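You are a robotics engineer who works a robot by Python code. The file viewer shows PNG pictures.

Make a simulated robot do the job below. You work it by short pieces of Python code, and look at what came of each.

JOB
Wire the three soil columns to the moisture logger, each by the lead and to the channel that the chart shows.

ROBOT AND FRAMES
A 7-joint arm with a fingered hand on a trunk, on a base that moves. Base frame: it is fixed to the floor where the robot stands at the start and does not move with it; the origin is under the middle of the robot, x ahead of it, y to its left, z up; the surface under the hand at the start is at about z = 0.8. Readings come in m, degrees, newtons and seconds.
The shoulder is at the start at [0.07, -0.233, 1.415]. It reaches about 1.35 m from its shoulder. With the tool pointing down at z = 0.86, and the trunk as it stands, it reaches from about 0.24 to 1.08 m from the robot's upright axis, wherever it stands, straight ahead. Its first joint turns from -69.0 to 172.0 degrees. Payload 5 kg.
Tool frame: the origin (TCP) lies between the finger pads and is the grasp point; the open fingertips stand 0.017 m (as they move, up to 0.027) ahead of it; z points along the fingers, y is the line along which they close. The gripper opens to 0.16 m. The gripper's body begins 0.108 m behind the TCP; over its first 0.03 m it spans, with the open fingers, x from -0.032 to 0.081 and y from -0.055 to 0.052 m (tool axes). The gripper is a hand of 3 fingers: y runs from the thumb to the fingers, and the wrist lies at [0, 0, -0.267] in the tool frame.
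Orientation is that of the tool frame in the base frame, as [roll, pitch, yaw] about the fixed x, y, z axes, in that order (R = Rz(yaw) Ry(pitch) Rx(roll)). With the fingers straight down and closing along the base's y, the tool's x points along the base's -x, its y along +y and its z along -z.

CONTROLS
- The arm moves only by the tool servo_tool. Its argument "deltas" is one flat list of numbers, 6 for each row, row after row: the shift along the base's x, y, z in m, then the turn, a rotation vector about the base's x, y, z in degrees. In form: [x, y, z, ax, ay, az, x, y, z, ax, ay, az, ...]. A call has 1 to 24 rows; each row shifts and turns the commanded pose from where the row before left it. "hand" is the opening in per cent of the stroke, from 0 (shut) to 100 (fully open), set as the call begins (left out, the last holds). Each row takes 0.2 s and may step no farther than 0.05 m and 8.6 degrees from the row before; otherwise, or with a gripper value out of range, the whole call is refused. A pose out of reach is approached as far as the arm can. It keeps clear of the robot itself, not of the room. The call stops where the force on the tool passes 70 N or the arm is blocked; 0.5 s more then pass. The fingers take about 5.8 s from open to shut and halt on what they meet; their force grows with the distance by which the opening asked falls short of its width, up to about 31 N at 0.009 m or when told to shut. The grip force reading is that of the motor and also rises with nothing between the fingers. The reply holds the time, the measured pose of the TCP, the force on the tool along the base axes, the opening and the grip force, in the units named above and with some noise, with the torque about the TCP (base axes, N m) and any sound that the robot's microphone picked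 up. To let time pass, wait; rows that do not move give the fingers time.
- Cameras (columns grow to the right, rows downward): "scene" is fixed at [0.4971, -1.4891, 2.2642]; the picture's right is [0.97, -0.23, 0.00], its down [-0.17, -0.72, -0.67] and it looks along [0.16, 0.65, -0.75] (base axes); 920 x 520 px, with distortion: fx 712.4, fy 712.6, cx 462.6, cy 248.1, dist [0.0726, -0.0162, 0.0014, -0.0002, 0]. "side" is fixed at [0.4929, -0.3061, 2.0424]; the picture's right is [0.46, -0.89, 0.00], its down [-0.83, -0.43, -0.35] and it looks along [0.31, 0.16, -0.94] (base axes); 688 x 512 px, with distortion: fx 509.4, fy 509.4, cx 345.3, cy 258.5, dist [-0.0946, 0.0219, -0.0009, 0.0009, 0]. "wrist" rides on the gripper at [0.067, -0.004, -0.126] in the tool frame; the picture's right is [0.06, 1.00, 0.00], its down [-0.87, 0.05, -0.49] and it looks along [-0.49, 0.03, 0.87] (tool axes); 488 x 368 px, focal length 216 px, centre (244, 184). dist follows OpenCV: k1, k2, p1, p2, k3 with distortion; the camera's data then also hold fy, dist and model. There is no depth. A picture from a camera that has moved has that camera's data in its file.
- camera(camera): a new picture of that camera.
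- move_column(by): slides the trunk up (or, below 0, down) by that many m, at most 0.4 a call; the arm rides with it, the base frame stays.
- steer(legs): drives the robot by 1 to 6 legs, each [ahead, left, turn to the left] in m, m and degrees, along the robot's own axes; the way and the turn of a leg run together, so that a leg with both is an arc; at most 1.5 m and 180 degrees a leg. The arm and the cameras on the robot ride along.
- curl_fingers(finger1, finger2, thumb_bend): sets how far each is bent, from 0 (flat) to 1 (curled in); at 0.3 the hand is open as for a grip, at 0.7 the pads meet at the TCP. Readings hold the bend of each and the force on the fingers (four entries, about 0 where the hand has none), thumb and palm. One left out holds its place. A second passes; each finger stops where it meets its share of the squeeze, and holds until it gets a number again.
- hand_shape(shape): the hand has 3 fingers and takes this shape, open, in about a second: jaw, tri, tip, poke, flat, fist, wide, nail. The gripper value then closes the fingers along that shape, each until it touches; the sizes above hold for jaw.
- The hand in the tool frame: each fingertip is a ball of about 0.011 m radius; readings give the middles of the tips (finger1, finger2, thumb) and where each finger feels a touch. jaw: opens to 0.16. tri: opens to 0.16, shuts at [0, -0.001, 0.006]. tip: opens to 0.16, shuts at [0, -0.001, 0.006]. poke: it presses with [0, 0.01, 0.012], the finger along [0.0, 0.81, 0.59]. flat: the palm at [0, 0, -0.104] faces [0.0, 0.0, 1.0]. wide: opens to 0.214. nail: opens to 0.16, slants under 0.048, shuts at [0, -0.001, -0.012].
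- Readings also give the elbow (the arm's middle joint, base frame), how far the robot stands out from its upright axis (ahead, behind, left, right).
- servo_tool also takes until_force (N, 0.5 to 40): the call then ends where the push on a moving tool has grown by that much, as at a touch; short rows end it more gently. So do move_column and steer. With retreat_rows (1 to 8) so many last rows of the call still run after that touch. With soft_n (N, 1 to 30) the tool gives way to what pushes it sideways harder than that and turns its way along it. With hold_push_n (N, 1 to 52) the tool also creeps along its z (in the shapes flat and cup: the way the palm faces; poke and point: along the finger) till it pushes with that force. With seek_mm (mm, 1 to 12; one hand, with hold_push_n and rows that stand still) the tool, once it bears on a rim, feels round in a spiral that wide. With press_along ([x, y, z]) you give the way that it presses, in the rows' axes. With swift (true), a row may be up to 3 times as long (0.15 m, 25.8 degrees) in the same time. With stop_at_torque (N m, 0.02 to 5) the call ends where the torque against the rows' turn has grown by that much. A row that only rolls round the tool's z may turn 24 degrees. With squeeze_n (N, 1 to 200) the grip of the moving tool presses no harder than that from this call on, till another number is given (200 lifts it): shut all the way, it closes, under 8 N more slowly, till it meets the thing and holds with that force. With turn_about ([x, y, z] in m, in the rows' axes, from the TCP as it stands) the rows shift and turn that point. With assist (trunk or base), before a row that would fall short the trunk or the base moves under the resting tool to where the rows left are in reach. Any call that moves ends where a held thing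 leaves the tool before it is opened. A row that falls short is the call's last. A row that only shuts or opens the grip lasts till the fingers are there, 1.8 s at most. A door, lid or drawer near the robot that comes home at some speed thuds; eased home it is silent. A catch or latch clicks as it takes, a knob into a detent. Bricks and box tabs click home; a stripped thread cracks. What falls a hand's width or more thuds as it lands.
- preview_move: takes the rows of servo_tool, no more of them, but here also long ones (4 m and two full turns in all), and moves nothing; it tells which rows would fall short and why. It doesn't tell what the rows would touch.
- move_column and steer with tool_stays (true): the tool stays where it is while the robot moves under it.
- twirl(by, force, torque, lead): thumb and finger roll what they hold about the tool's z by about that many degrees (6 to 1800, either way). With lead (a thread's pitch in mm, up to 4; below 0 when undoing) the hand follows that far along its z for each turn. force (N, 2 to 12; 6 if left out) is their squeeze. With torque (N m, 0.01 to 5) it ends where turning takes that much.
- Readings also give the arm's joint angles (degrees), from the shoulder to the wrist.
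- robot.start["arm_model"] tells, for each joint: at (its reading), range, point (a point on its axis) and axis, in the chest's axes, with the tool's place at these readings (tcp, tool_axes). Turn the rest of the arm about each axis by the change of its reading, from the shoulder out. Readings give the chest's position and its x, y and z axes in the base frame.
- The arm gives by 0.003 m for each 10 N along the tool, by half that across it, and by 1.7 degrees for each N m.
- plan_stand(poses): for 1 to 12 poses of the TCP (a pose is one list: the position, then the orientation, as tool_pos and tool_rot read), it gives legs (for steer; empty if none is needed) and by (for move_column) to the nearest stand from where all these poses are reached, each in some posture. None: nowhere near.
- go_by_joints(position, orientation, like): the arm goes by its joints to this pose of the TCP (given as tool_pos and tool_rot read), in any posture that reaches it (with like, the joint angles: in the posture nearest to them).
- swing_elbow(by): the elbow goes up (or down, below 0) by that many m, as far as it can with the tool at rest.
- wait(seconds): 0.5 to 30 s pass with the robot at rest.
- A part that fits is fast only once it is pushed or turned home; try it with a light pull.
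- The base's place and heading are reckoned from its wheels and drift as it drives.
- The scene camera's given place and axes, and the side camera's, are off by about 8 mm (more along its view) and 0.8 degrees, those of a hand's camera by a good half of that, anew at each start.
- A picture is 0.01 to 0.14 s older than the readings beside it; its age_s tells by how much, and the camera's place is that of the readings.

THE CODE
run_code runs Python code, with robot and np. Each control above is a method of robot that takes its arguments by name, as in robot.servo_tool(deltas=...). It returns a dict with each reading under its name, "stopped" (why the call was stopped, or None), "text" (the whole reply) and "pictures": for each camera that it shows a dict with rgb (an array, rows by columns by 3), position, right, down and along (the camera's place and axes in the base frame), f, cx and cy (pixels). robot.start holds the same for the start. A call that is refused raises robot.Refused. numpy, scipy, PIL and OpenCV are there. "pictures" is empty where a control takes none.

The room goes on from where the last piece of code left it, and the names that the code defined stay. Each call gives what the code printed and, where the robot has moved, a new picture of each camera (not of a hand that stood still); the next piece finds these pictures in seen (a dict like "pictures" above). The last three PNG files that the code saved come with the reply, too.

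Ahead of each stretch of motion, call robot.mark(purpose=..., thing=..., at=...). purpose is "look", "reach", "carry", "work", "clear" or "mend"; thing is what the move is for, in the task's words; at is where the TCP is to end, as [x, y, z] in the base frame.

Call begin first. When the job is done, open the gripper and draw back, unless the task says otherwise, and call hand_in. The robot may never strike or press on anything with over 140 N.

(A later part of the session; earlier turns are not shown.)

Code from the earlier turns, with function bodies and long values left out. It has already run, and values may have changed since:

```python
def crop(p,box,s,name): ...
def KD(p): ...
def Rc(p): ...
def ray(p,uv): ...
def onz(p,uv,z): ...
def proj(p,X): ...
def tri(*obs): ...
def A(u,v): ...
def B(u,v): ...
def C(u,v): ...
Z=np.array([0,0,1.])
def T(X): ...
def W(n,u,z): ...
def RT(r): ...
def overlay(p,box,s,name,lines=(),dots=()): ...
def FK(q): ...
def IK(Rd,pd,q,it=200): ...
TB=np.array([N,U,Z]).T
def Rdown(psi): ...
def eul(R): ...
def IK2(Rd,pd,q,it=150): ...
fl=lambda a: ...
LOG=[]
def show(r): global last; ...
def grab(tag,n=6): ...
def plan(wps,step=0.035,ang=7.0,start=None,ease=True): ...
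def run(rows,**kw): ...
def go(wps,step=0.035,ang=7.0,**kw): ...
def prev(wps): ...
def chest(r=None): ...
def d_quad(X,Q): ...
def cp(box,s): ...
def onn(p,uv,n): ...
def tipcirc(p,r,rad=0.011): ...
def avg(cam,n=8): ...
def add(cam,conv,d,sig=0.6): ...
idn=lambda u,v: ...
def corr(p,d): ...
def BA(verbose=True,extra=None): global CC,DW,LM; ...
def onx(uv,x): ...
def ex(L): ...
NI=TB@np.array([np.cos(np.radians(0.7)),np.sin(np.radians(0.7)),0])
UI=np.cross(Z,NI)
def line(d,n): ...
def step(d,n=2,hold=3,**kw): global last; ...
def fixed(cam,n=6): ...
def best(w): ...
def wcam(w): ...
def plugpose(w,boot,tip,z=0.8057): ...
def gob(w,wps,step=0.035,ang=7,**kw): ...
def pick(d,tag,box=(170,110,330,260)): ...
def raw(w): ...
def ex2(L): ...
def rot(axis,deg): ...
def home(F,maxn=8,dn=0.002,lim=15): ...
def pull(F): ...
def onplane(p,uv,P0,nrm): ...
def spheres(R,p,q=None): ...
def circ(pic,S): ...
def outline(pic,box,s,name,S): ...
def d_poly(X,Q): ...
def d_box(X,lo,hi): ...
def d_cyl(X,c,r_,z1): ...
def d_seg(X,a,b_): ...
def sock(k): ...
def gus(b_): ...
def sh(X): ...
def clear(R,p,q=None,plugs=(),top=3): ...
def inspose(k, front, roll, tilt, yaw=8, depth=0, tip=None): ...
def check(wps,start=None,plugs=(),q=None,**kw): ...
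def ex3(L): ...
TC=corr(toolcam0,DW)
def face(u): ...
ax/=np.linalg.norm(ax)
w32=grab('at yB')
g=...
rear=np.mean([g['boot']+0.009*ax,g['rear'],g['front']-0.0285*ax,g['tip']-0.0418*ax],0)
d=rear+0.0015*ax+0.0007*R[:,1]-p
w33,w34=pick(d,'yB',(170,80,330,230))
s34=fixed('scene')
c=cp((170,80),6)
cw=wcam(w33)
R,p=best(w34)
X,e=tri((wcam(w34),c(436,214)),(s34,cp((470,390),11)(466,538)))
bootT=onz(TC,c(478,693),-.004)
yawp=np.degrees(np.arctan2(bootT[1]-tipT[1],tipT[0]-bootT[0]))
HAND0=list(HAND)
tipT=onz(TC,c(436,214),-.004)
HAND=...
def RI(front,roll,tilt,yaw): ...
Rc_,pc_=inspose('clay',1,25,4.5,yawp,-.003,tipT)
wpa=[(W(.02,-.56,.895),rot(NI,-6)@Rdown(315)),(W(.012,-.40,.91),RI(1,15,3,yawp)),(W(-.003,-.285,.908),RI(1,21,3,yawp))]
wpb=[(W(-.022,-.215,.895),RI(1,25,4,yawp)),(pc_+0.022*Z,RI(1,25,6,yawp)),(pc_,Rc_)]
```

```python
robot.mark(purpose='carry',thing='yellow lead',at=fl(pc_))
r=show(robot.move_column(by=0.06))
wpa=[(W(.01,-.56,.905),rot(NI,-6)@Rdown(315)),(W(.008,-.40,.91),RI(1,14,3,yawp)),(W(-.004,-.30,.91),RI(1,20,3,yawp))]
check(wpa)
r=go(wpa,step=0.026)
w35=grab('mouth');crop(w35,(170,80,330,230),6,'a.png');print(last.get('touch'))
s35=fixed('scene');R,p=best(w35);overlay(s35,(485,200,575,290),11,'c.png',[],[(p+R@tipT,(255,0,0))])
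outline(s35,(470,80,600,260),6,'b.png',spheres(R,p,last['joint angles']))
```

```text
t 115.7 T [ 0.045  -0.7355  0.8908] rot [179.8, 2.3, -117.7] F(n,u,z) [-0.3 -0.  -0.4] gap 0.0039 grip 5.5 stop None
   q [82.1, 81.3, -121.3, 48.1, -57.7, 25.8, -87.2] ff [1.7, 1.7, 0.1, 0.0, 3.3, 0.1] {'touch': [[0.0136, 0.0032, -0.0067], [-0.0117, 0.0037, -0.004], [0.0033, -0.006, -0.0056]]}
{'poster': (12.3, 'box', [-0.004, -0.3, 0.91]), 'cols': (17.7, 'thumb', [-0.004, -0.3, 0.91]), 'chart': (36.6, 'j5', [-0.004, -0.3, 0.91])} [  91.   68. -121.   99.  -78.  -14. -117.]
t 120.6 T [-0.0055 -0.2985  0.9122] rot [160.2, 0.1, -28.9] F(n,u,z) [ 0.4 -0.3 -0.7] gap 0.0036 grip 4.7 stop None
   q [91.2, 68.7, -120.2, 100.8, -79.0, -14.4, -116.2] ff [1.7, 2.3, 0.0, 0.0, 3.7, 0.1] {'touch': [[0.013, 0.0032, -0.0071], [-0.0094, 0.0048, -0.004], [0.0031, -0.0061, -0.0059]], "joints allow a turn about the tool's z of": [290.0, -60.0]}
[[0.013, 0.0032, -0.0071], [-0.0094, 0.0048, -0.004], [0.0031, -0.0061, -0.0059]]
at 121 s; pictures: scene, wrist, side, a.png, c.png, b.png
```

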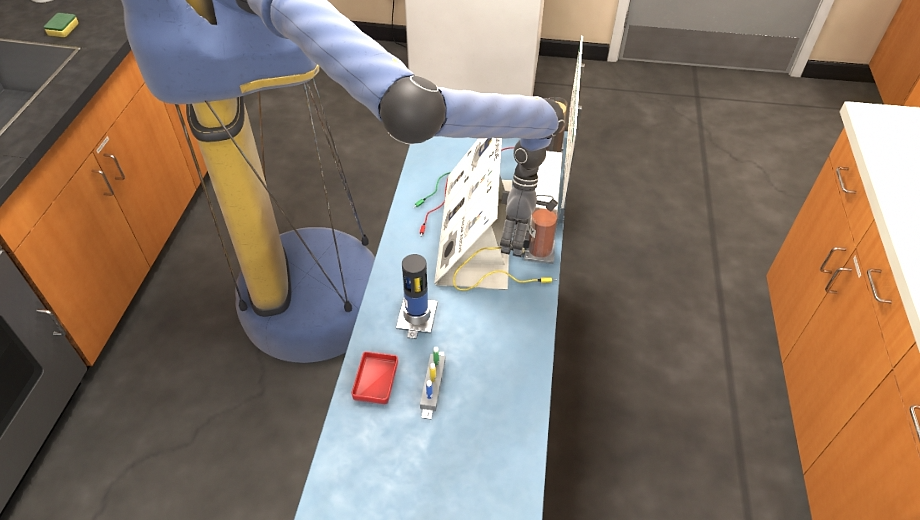

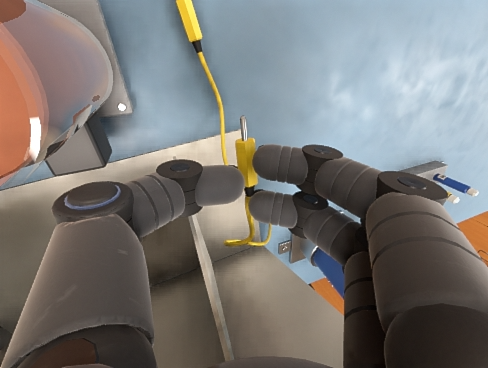

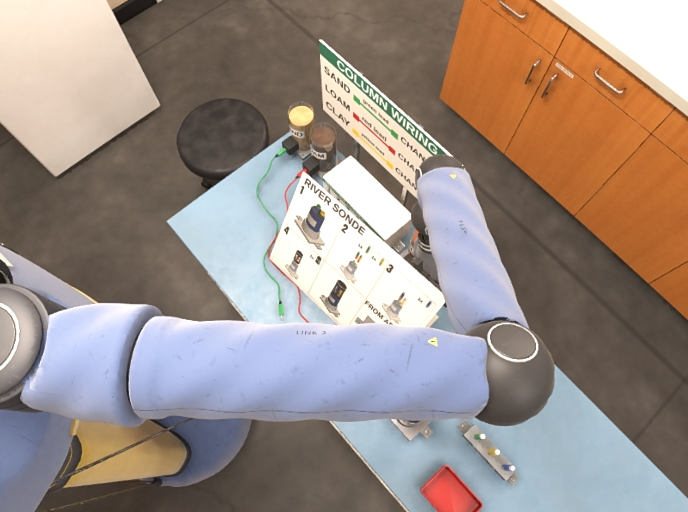

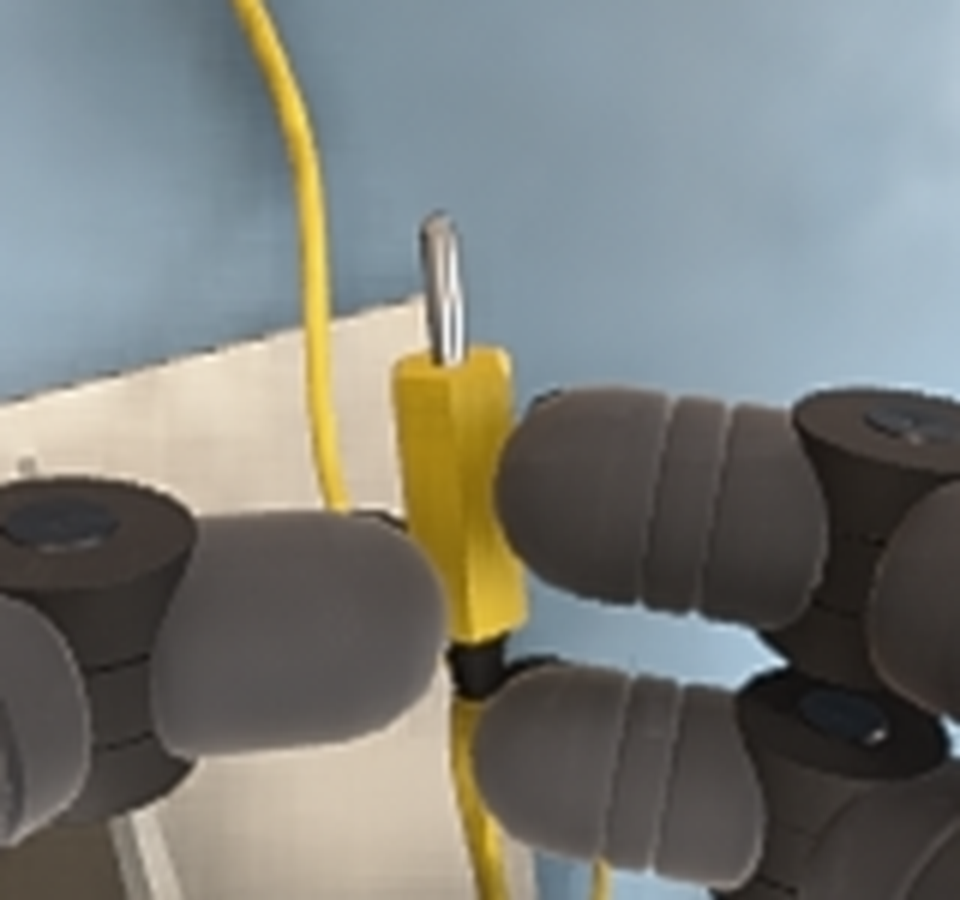

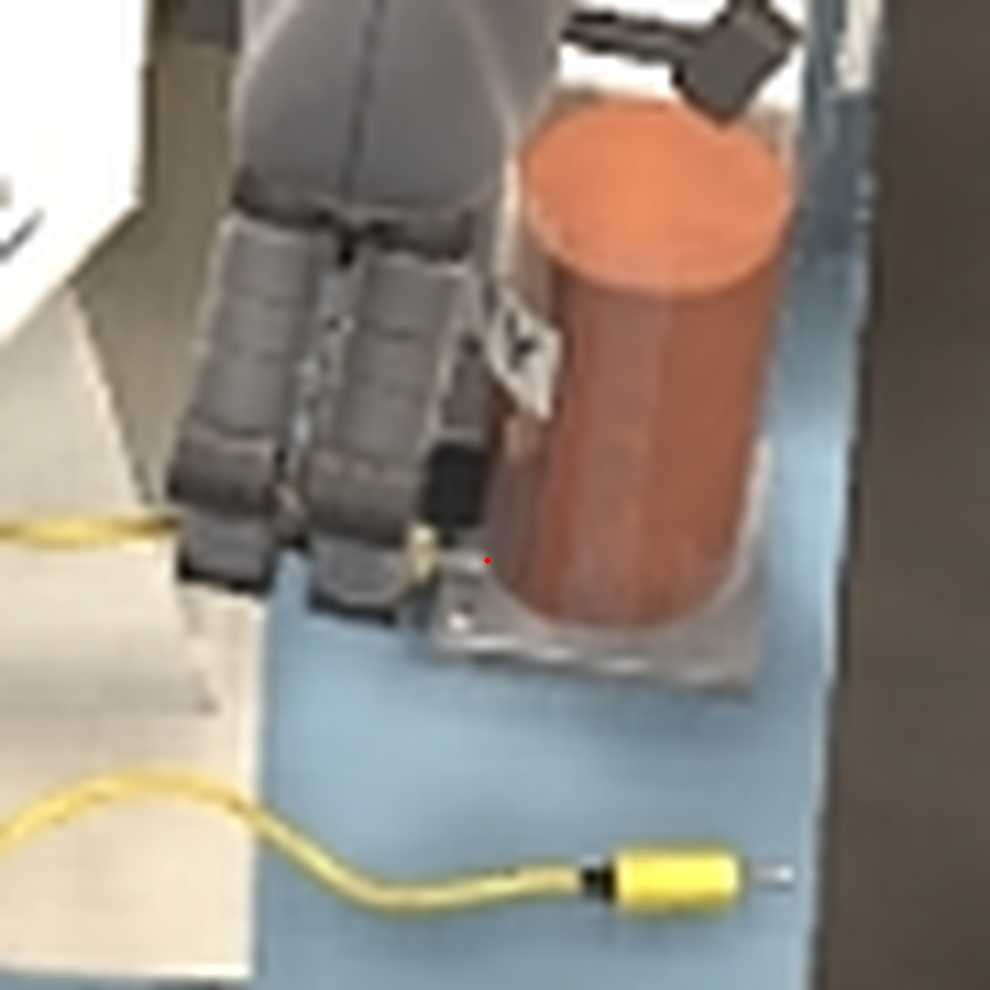

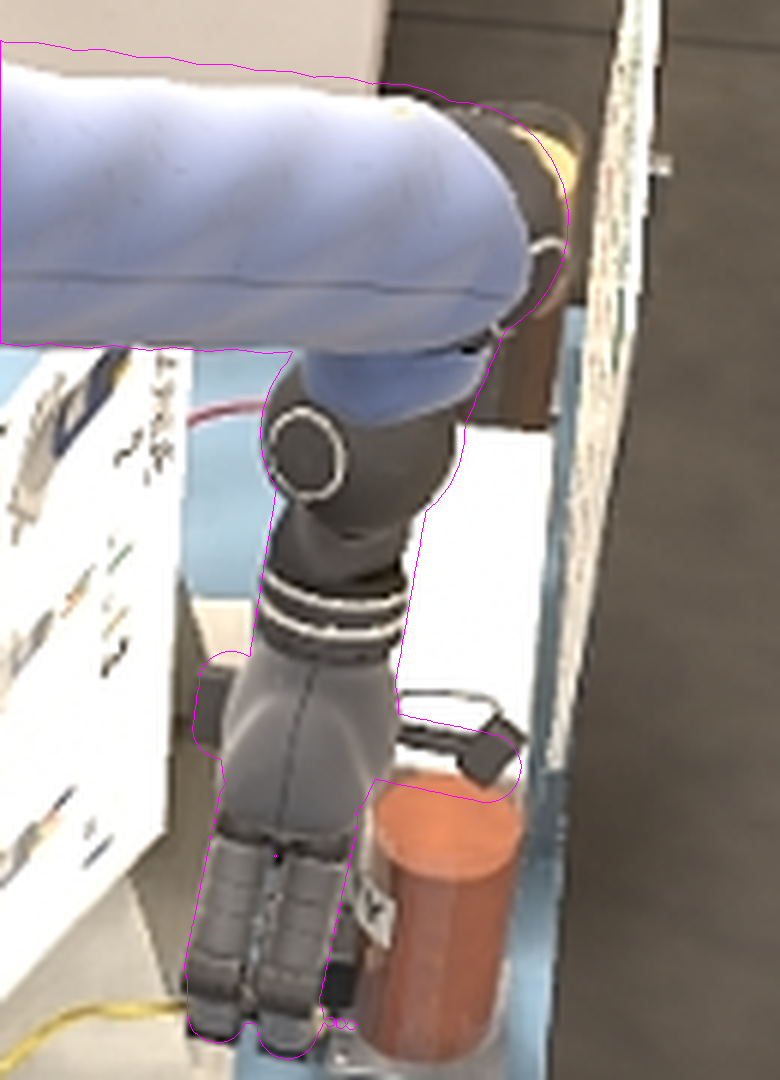

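```python
wpb=[(W(-.024,-.22,.90),RI(1,24,4,yawp)),(pc_+0.03*Z-0.001*NI,RI(1,25,6,yawp))]
check(wpb)
r=gob(w35,wpb,step=0.012,ang=3,squeeze_n=7,until_force=6)
w36=grab('above clay');crop(w36,(170,80,330,230),6,'a.png');print(last.get('touch'))
s36=fixed('scene');R,p=best(w36);overlay(s36,(485,200,575,290),11,'c.png',[],[(p+R@tipT,(255,0,0))])
outline(s36,(470,80,600,260),6,'b.png',spheres(R,p,last['joint angles']))
```

```text
{'poster': (9.9, 'box', [-0.006, -0.298, 0.912]), 'cols': (13.6, 'thumb', [-0.008, -0.272, 0.911]), 'chart': (26.0, 'cam', [-0.014, -0.245, 0.907]), 'gusR': (13.5, 'f-1', [-0.022, -0.223, 0.901]), 'blocks': (12.4, 'pin', [-0.046, -0.195, 0.871]), 'logger': (8.9, 'thumb', [-0.034, -0.206, 0.888])} [  86.   56. -121.  101.  -82.  -13. -102.]
t 126.2 T [-0.0459 -0.1955  0.8698] rot [154.1, 2.1, -28.9] F(n,u,z) [ 0.2  0.1 -0.2] gap 0.0027 grip 7.5 stop None
   q [88.6, 54.6, -125.3, 102.0, -80.5, -12.0, -100.7] ff [2.4, 3.1, 0.0, 0.0, 5.2, 0.1] {'touch': [[0.0129, 0.003, -0.0057], [-0.0097, 0.0035, -0.0046], [0.0041, -0.0065, -0.005]], "joints allow a turn about the tool's z of": [270.0, -70.0]}
[[0.0129, 0.003, -0.0057], [-0.0097, 0.0035, -0.0046], [0.0041, -0.0065, -0.005]]
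at 127 s; pictures: scene, wrist, side, a.png, c.png, b.png
```

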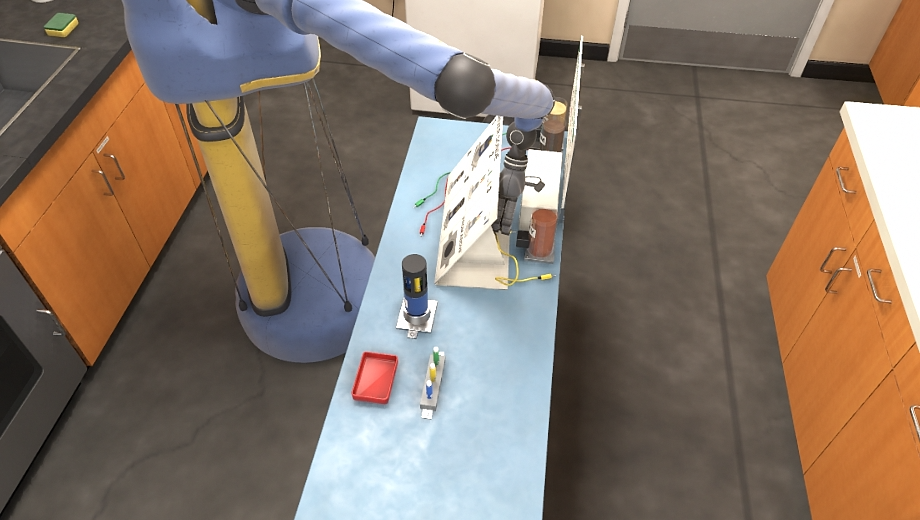

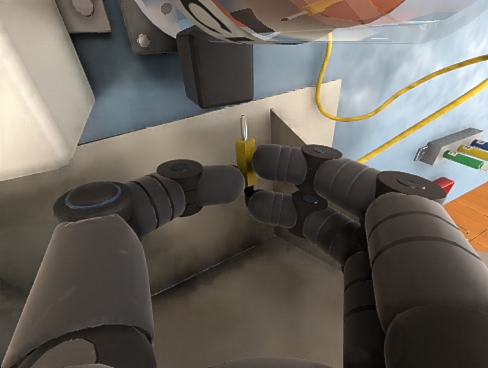

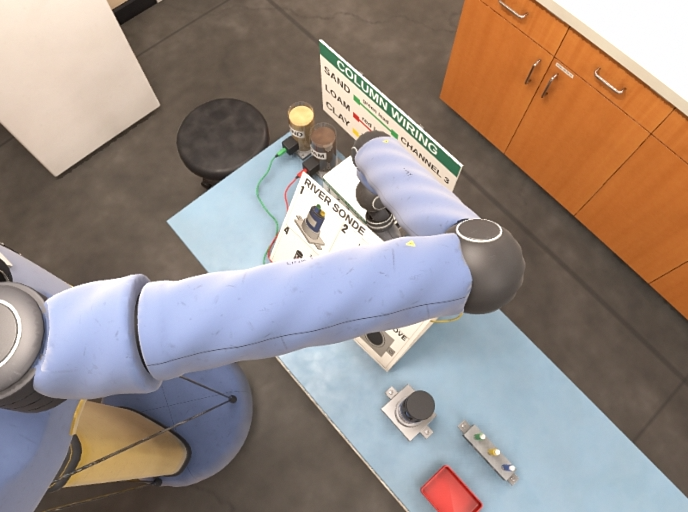

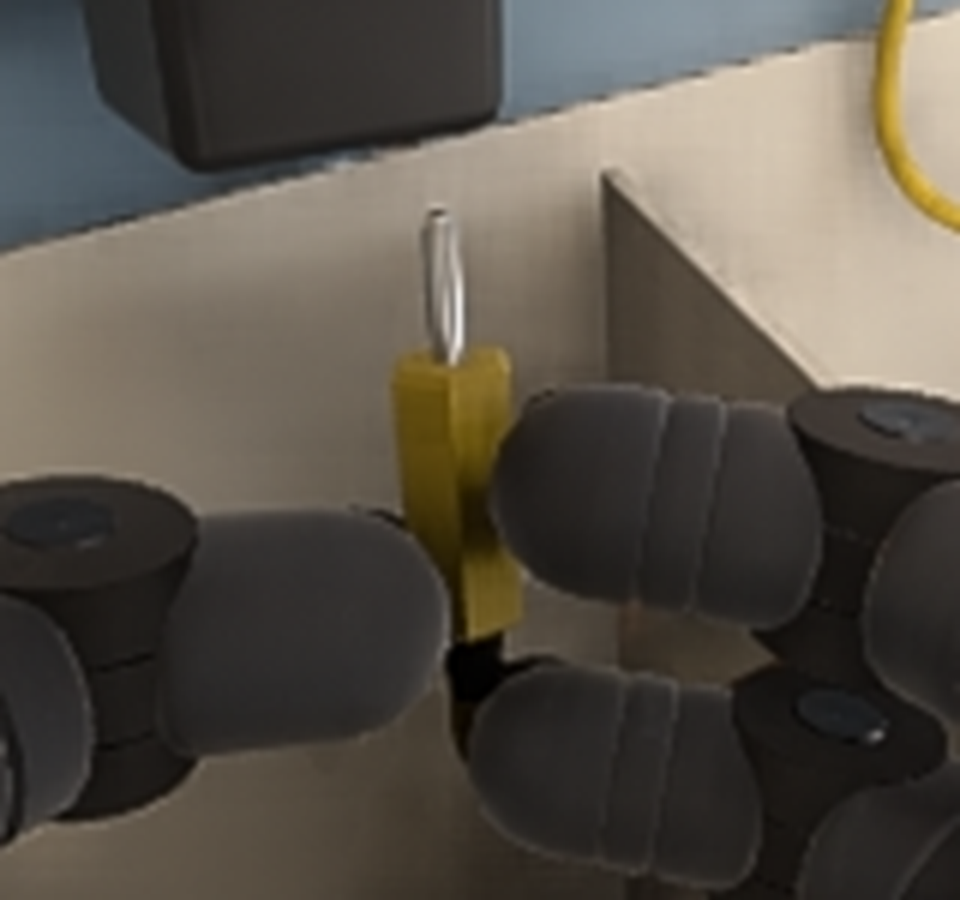

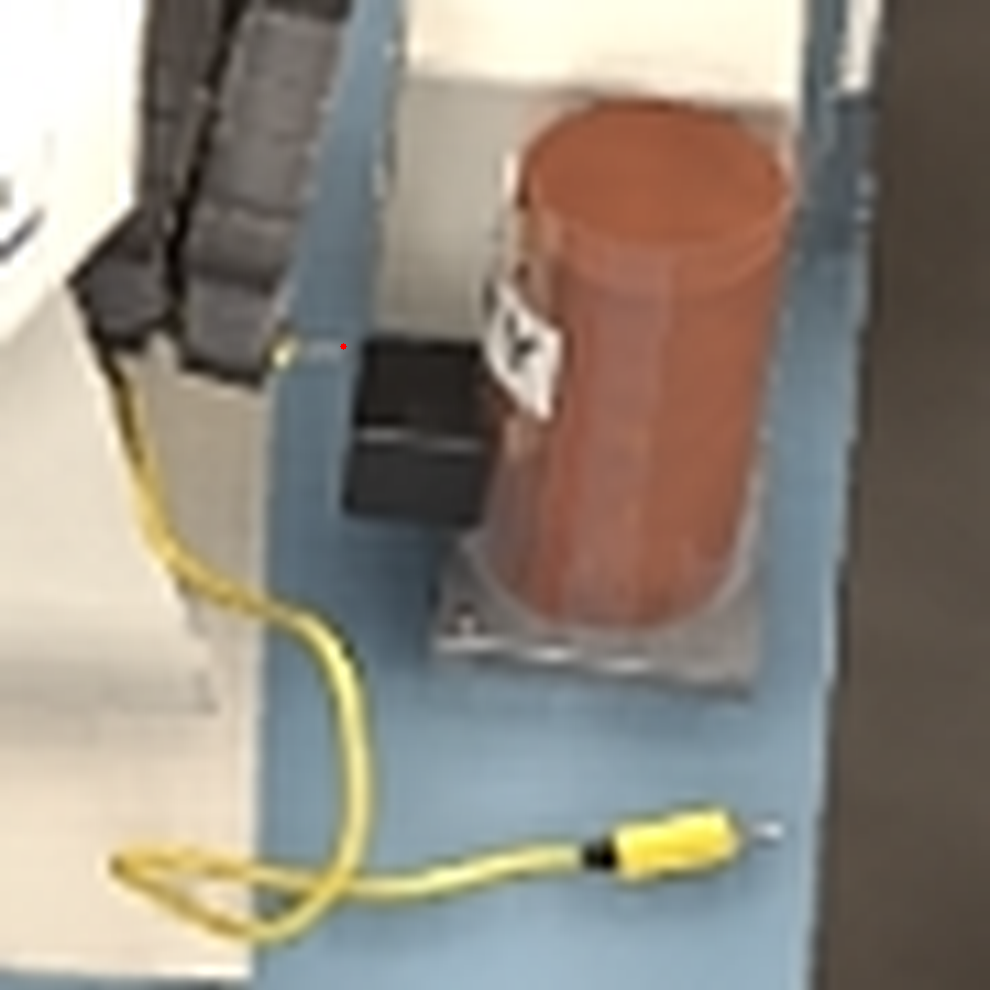

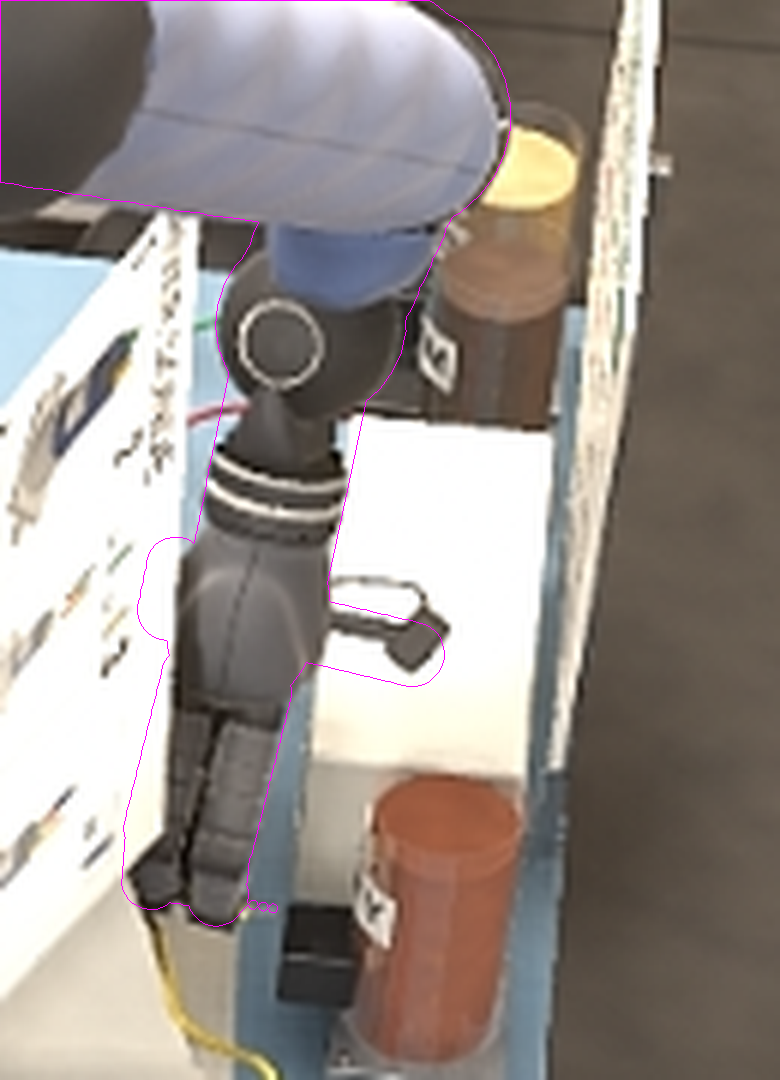

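```python
def blk(k):
    S=sock(k);v=lambda a,b_,c_:S+a*NI+b_*UI+c_*Z;h=.016
    return [([v(0,-h,-h),v(0,-h,h),v(0,h,h),v(0,h,-h),v(0,-h,-h)],(255,0,0)),([v(0,-h,h),v(.035,-h,h)],(255,0,0)),([v(0,h,h),v(.035,h,h)],(255,0,0)),([v(0,-h,-h),v(.035,-h,-h)],(255,0,0)),([v(0,h,-h),v(.035,h,-h)],(255,0,0))]
s36=fixed('scene',16)
c=cp((170,80),6);tipT=onz(TC,c(438,209),-.004)
overlay(s36,(503,220,538,252),30,'c.png',blk('clay'),[(p+R@onz(TC,c(438,209),z),(255,0,0)) for z in (0,-.002,-.004,-.006)])
overlay(wcam(w36),(160,20,290,150),8,'a.png',blk('clay'),[(LM['gusR'],(0,255,0))])
g_=s36['rgb'].astype(float);print((g_[227:236,509:518,0]-g_[227:236,509:518,2]).round(0));print(proj(s36,p+R@tipT),proj(s36,p+R@(tipT-0.007*(tipT-bootT)/0.051)))
```

```text
[[  9.   3. -11. -21. -24. -24. -22. -21. -17.]
 [  9.   4.  -9. -19. -23. -24. -23. -22. -17.]
 [ 11.   9.  -1. -14. -21. -23. -23. -22. -17.]
 [ 18.  23.  14.  -4. -15. -18. -19. -19. -15.]
 [ 27.  38.  27.   5.  -9. -13. -14. -14. -11.]
 [ 28.  35.  20.  -3. -13. -15. -15. -14.  -9.]
 [ 15.  12.  -2. -16. -21. -21. -20. -16.  -8.]
 [  6.  -7. -19. -25. -26. -25. -24. -17.  -8.]
 [  4. -13. -24. -27. -27. -25. -24. -17.  -7.]]
[[515.8143 231.0567]] [[513.2041 230.5564]]
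at 127 s; pictures: c.png, a.png
```

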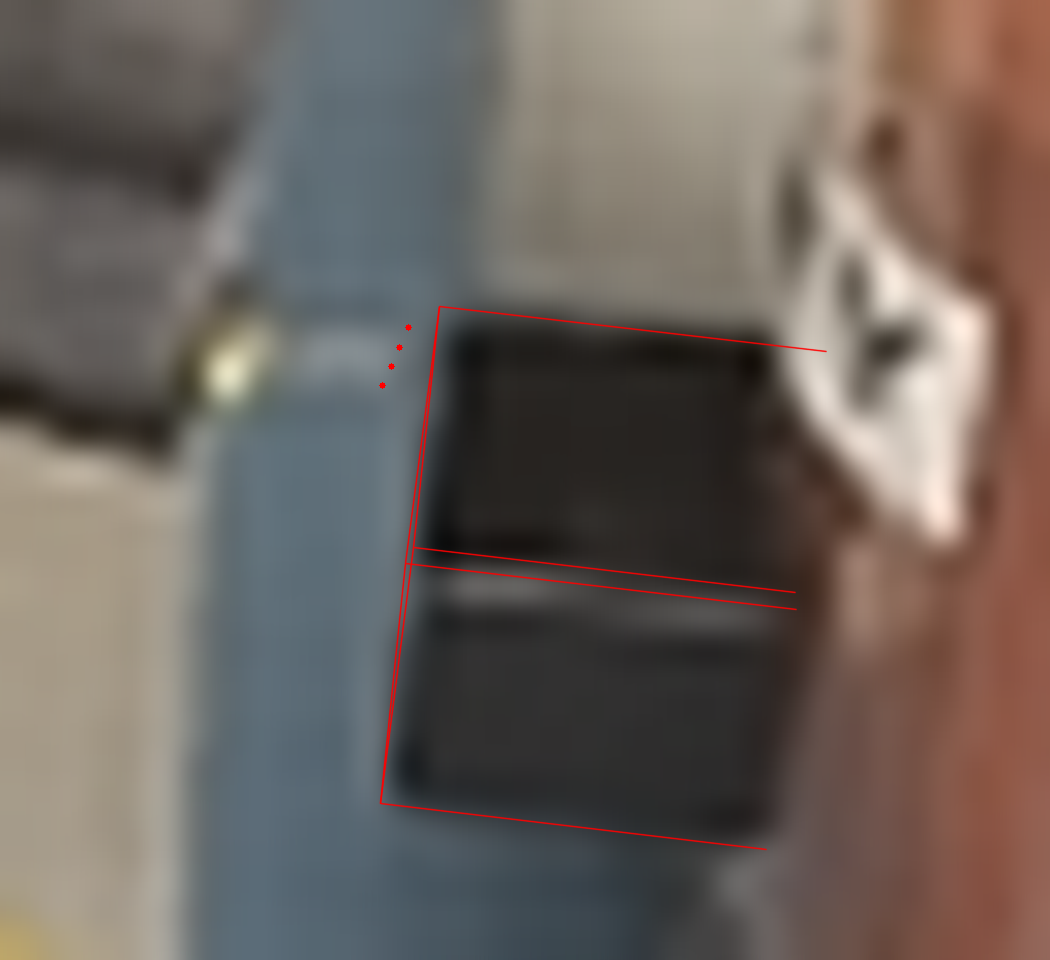

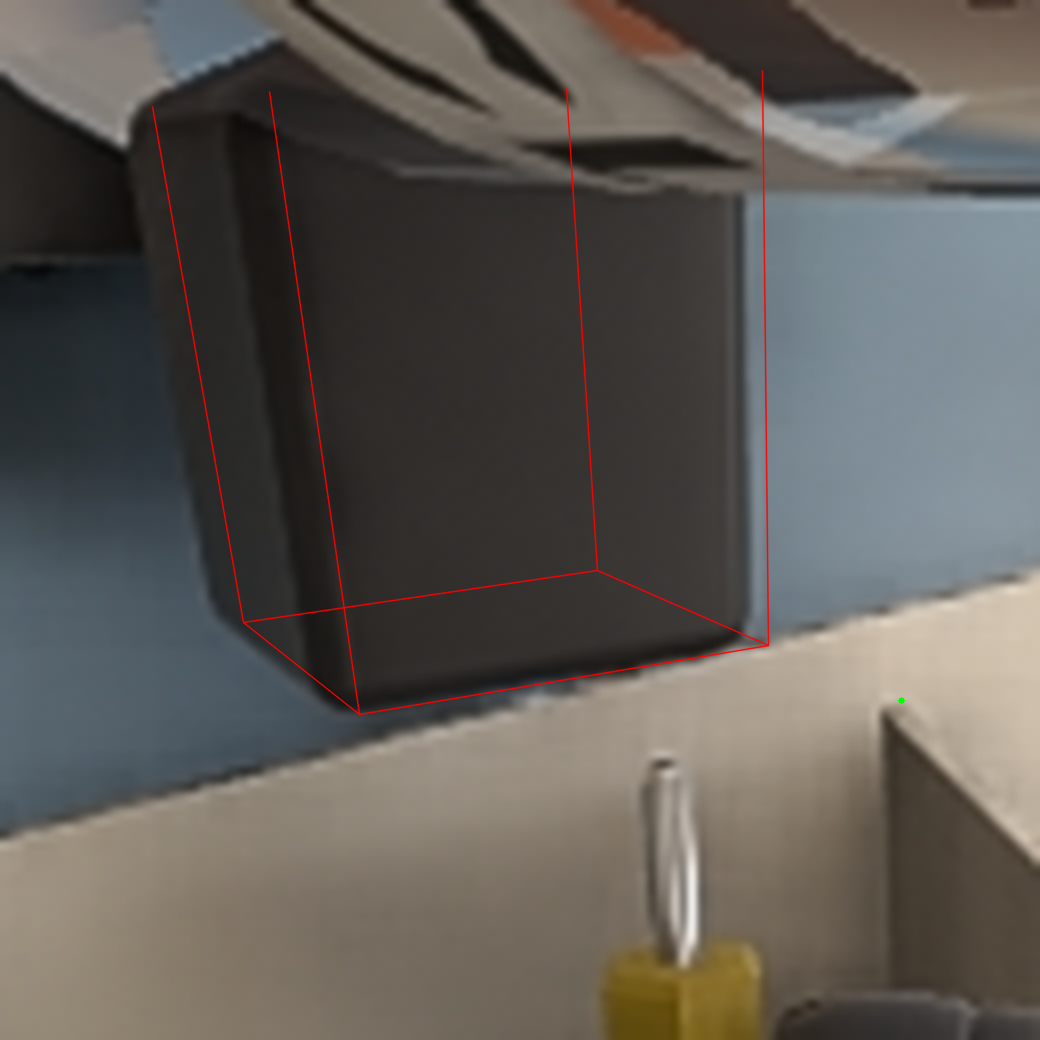

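```python
tipT=onz(TC,c(438,209),-.0035)
off=0.0018*UI-0.0008*Z
Rc_,pc_=inspose('clay',1,25,4.0,yawp,-.003,tipT)
r=gob(w36,[(pc_+off,Rc_)],step=0.008,ang=3,until_force=4)
w37=grab('pre clay');R,p=best(w37)
s37=fixed('scene',16)
overlay(s37,(503,220,538,252),30,'c.png',blk('clay')+[([sock('clay')-0.03*NI,sock('clay')],(0,255,0))],[(p+R@tipT,(255,0,0))])
overlay(wcam(w37),(170,40,310,200),7,'a.png',blk('clay')+[([sock('clay')-0.05*NI,sock('clay')],(0,255,0))],[(LM['gusR'],(0,255,0))])
print(T(p+R@tipT),T(sock('clay')),clear(R,p,last['joint angles']))
```

```text
t 128.9 T [-0.0463 -0.1916  0.8417] rot [154.6, 0.4, -29.1] F(n,u,z) [-0.6  0.5  0.7] gap 0.0025 grip 7.6 stop None
   q [86.9, 53.5, -126.5, 101.1, -77.3, -14.3, -99.6] ff [3.3, 2.7, 0.1, 0.0, 5.3, 0.1] {'touch': [[0.0123, 0.0027, -0.0046], [-0.0102, 0.0023, -0.0043], [0.0031, -0.0057, -0.0046]], "joints allow a turn about the tool's z of": [270.0, -70.0]}
[-0.0064 -0.19    0.8414] [-0.0035 -0.192   0.8415] [(3.1, 'blocks', 'pin'), (5.9, 'poster', 'j6'), (12.3, 'cols', 'cam')]
at 129 s; pictures: scene, wrist, side, c.png, a.png
```

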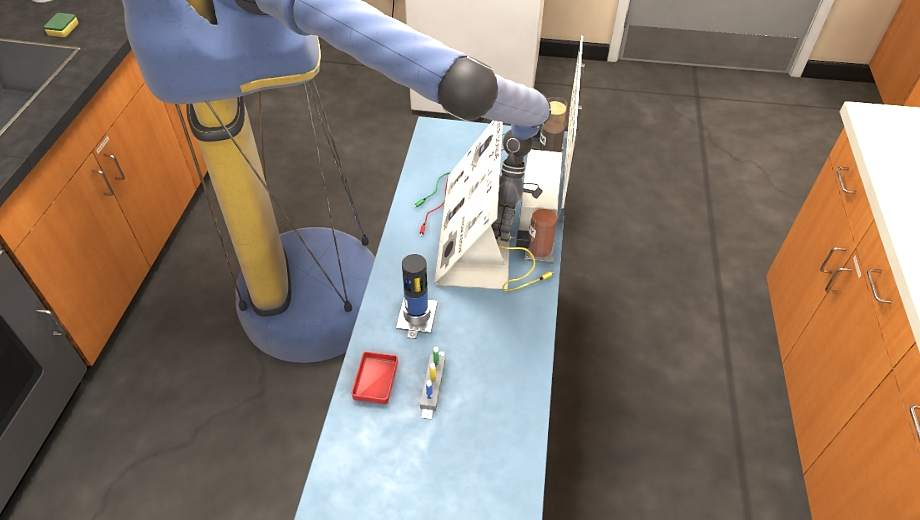

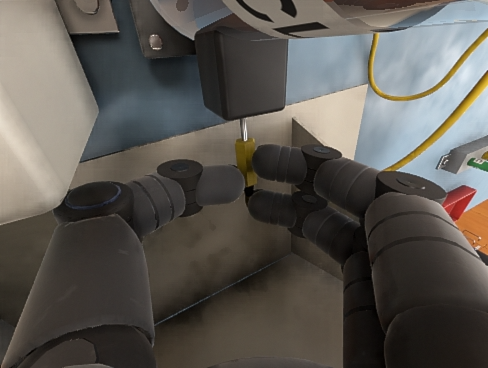

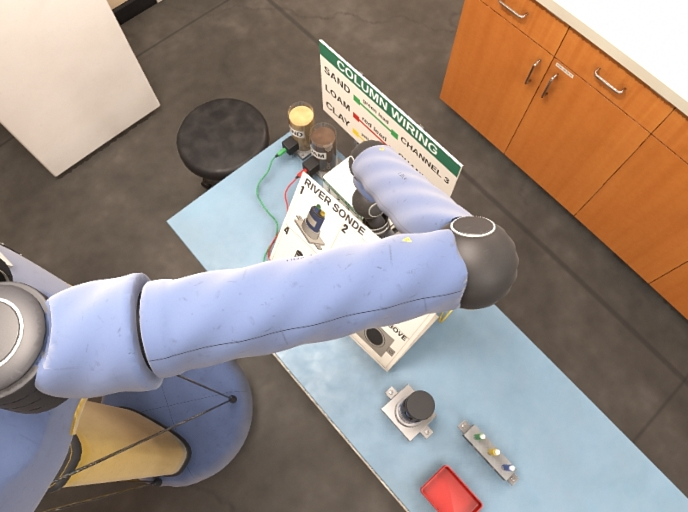

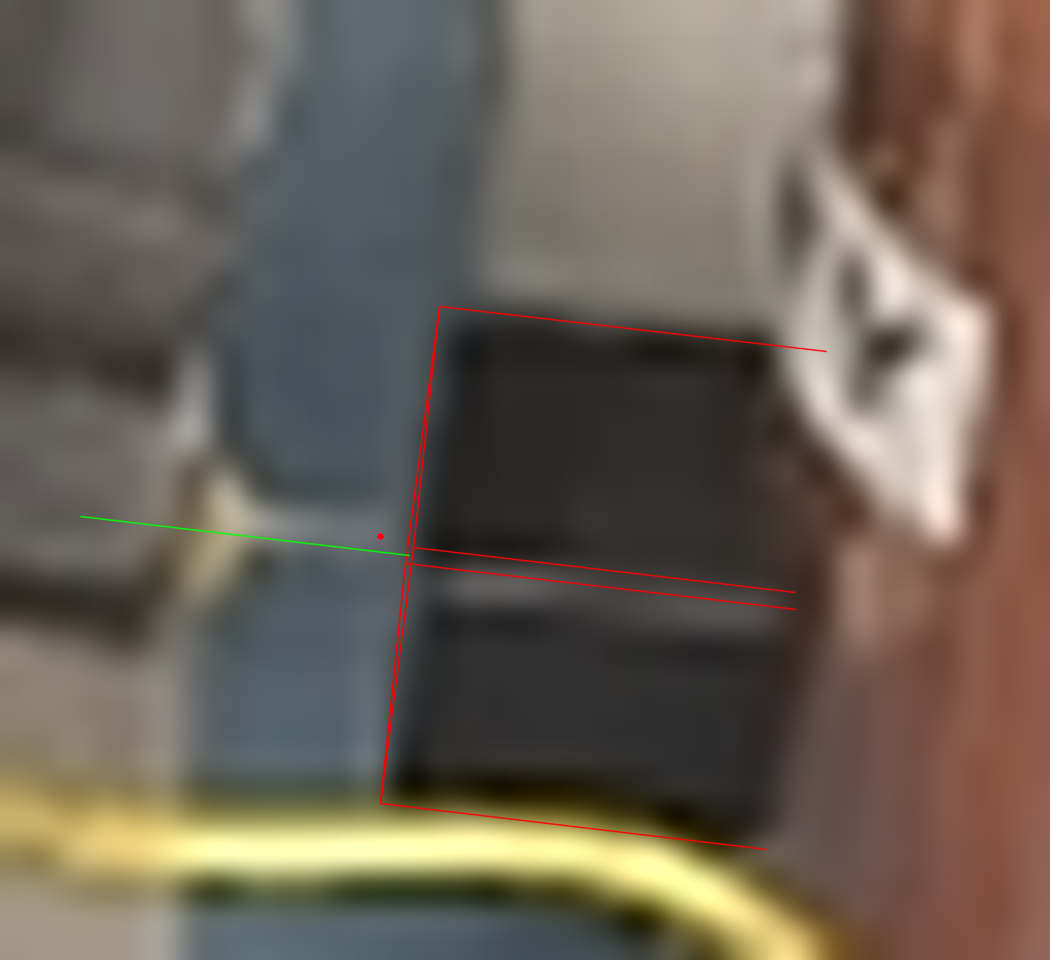

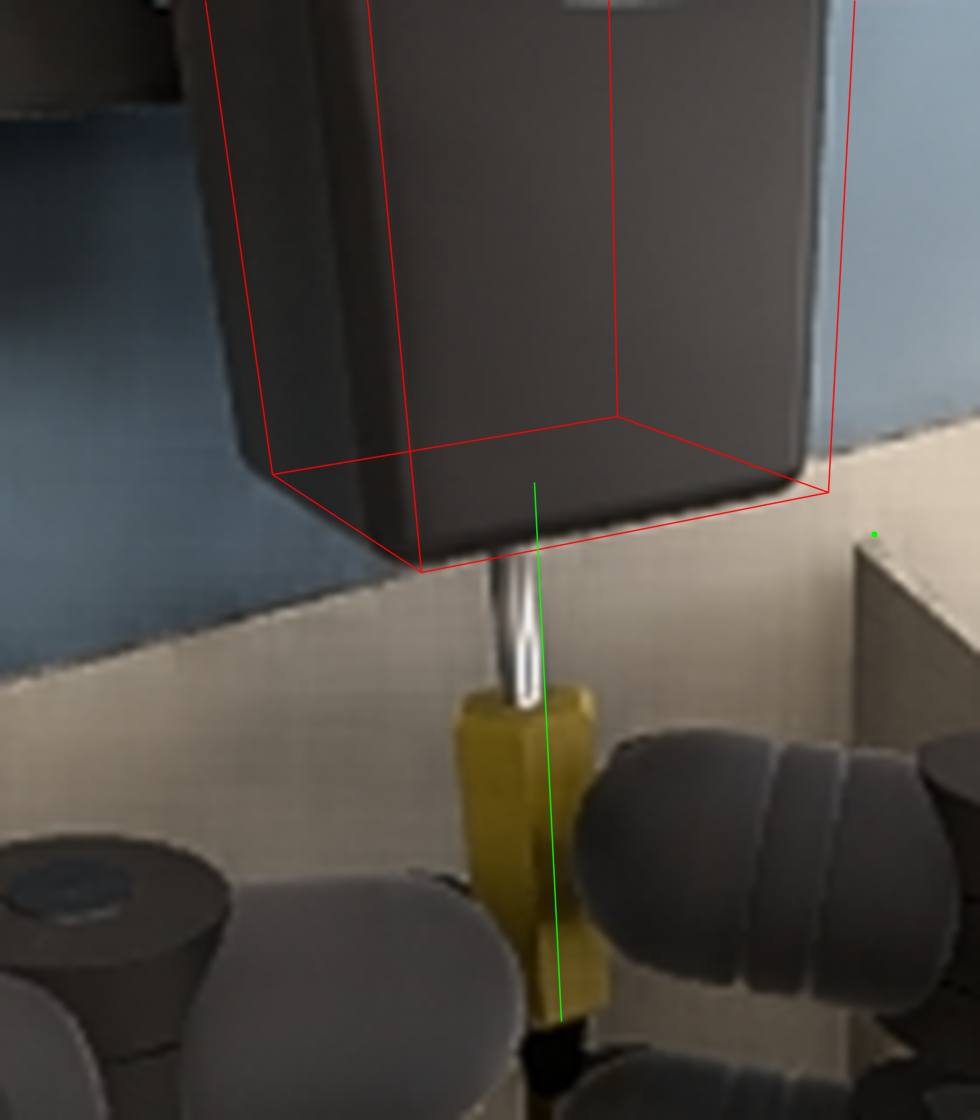

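```python
robot.mark(purpose='work',thing='yellow lead',at=fl(p+0.017*NI))
r=run(np.vstack([line(0.0007*R[:,2]+0.001*NI,1),line(0.0105*NI,7)]),until_force=3)
w38=grab('in clay');R,p=best(w38);print(T(p+R@tipT),last.get('touch'))
s38=fixed('scene',8)
overlay(s38,(503,220,538,252),30,'c.png',blk('clay')+[([sock('clay')-0.03*NI,sock('clay')],(0,255,0))],[(p+R@tipT,(255,0,0))])
overlay(wcam(w38),(170,40,310,200),7,'a.png',blk('clay')+[([sock('clay')-0.05*NI,sock('clay')],(0,255,0))],[(LM['gusR'],(0,255,0))])
```

```text
t 131.0 T [-0.0393 -0.1911  0.8413] rot [154.6, 0.5, -29.0] F(n,u,z) [ 0.6 -0.5 -0.1] gap 0.0021 grip 7.2 stop stopped in row 7: the force on the tool changed by as much as was asked; the commanded pose now lies on the row's line, as far along as the tool got
   q [86.8, 53.2, -126.3, 100.2, -77.3, -13.9, -100.2] ff [4.0, 3.0, 0.0, 0.1, 5.5, 0.1] {'touch': [[0.0117, 0.0027, -0.0049], [-0.0109, 0.0027, -0.0047], [0.0028, -0.0065, -0.0057]], "joints allow a turn about the tool's z of": [270.0, -70.0], 'stopped in row 7': "the force on the tool changed by as much as was asked; the commanded pose now lies on the row's line, as far along as the tool got"}
[ 0.0008 -0.1893  0.8417] [[0.0117, 0.0027, -0.0049], [-0.0109, 0.0027, -0.0047], [0.0028, -0.0065, -0.0057]]
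at 131 s; pictures: scene, wrist, side, c.png, a.png
```

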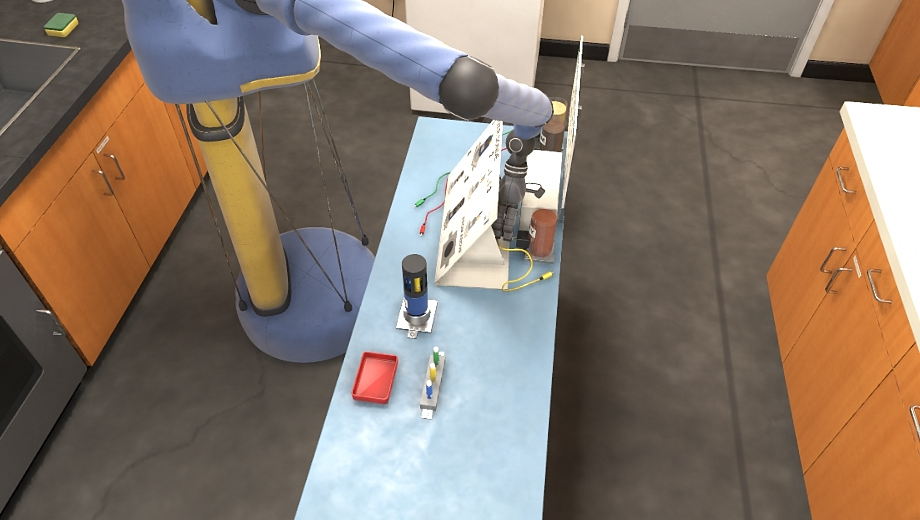

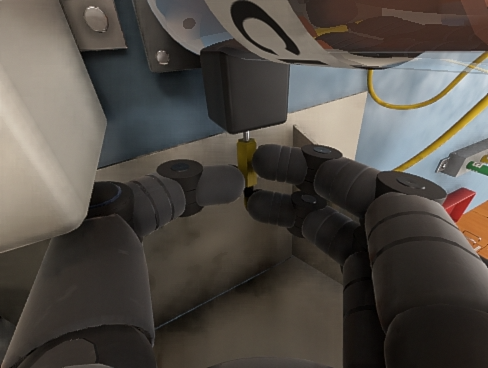

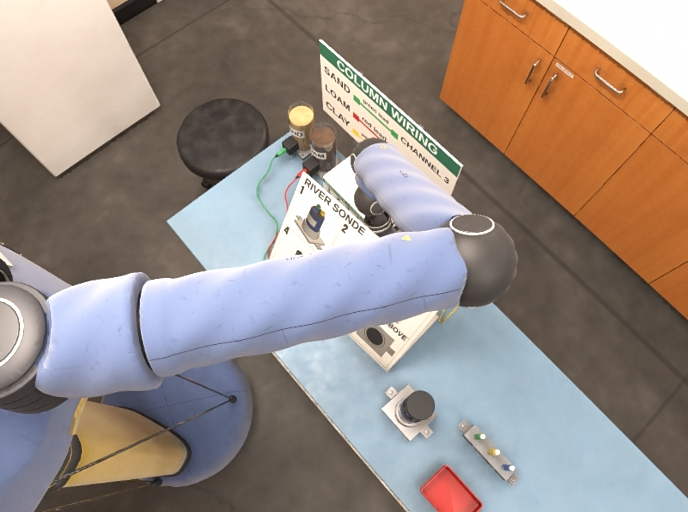

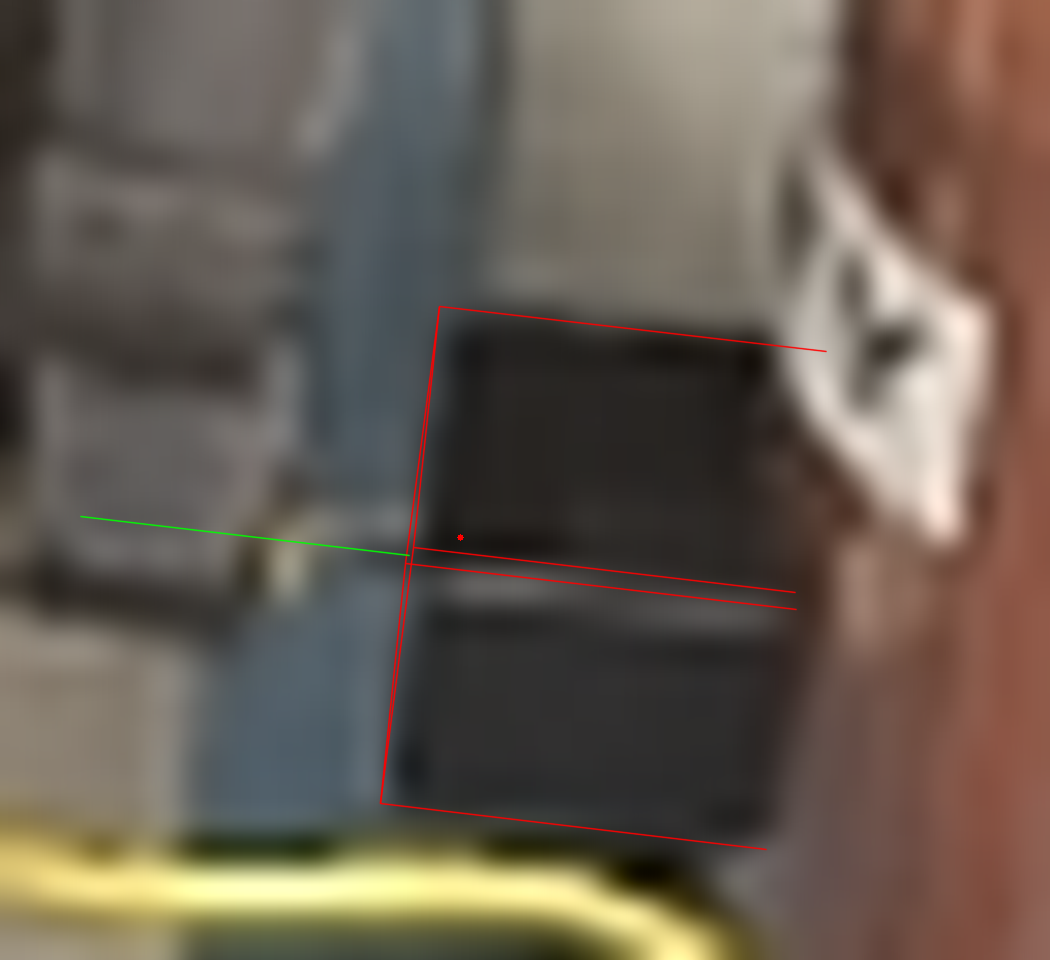

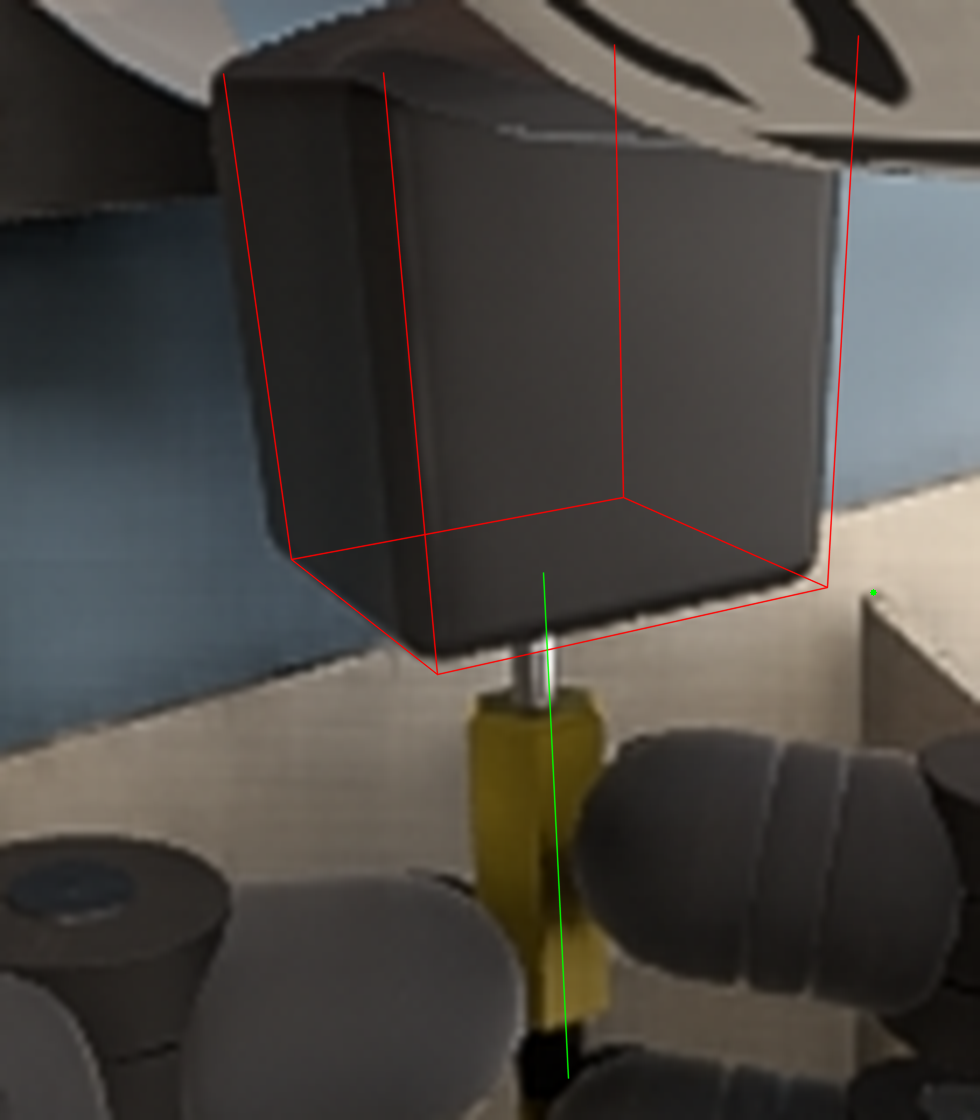

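```python
def tstep(d,rv,about,n=2,hold=2,**kw):
    global last
    rows=np.vstack([np.tile(np.r_[np.asarray(d)/n,np.asarray(rv)/n],(n,1)),np.zeros((hold,6))])
    r=robot.servo_tool(deltas=fl(rows),turn_about=fl(about),**kw)
    last=r;LOG.append({k:v for k,v in r.items() if k!='pictures'})
    F=TB.T@np.array(r.get('mean force',r['contact_force']))
    print(r['clock'],T(r['tool_pos']),r['tool_rot'],'F',F.round(1),'M',(TB.T@np.array(r['torque'])).round(2),'ff',r['finger forces'],r['stopped'],r.get('heard'))
    return F
F=tstep(0.0018*NI-0.0004*UI,-1.1*UI,R@tipT,squeeze_n=13)
if last['finger forces'][4]>5: F=tstep(0.0018*NI,-1.1*UI,R@tipT,squeeze_n=20)
if last['finger forces'][4]>5: F,snap=home(F,maxn=3,dn=0.0025,lim=19)
w39=grab('in clay2');R,p=best(w39);print(T(p+R@tipT),last.get('touch'))
s38=fixed('scene',8)
overlay(s38,(503,220,538,252),30,'c.png',blk('clay')+[([sock('clay')-0.03*NI,sock('clay')],(0,255,0))],[(p+R@tipT,(255,0,0))])
overlay(wcam(w39),(170,40,310,200),7,'a.png',blk('clay')+[([sock('clay')-0.05*NI,sock('clay')],(0,255,0))],[(LM['gusR'],(0,255,0))])
```

```text
131.8 [-0.0383 -0.1922  0.8403] [155.1, -0.9, -29.0] F [-4.2 -0.2 -0.4] M [0.   0.   0.02] ff [6.0, 6.0, 0.0, 0.1, 10.8, 0.0] None None
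132.7 [-0.037  -0.1912  0.8392] [155.0, -1.8, -28.8] F [-4.3  1.   0.1] M [-0.03  0.01  0.07] ff [10.5, 9.3, 0.0, 0.0, 19.2, 0.0] None None
133.6 [-0.0365 -0.1914  0.8391] [155.0, -1.8, -28.8] F [-6.4  1.3 -1. ] M [0.01 0.02 0.04] ff [10.6, 9.3, 0.1, 0.0, 19.0, 0.0] None []
134.8 [-0.0343 -0.1913  0.8384] [154.9, -1.7, -28.8] F [-9.9 -0.5  0.5] M [ 0.02 -0.05  0.07] ff [12.7, 9.8, 0.0, 0.0, 18.3, 0.1] None []
135.7 [-0.0334 -0.1917  0.8389] [154.9, -1.7, -28.8] F [-12.9   0.7   0.2] M [ 0.01 -0.04  0.06] ff [12.5, 9.9, 0.1, 0.0, 18.5, 0.0] None []
[ 0.0073 -0.1893  0.8413] [[0.0125, 0.0032, -0.0033], [-0.0114, 0.0028, -0.0037], [0.0047, -0.0068, -0.0042]]
at 136 s; pictures: scene, wrist, side, c.png, a.png
```

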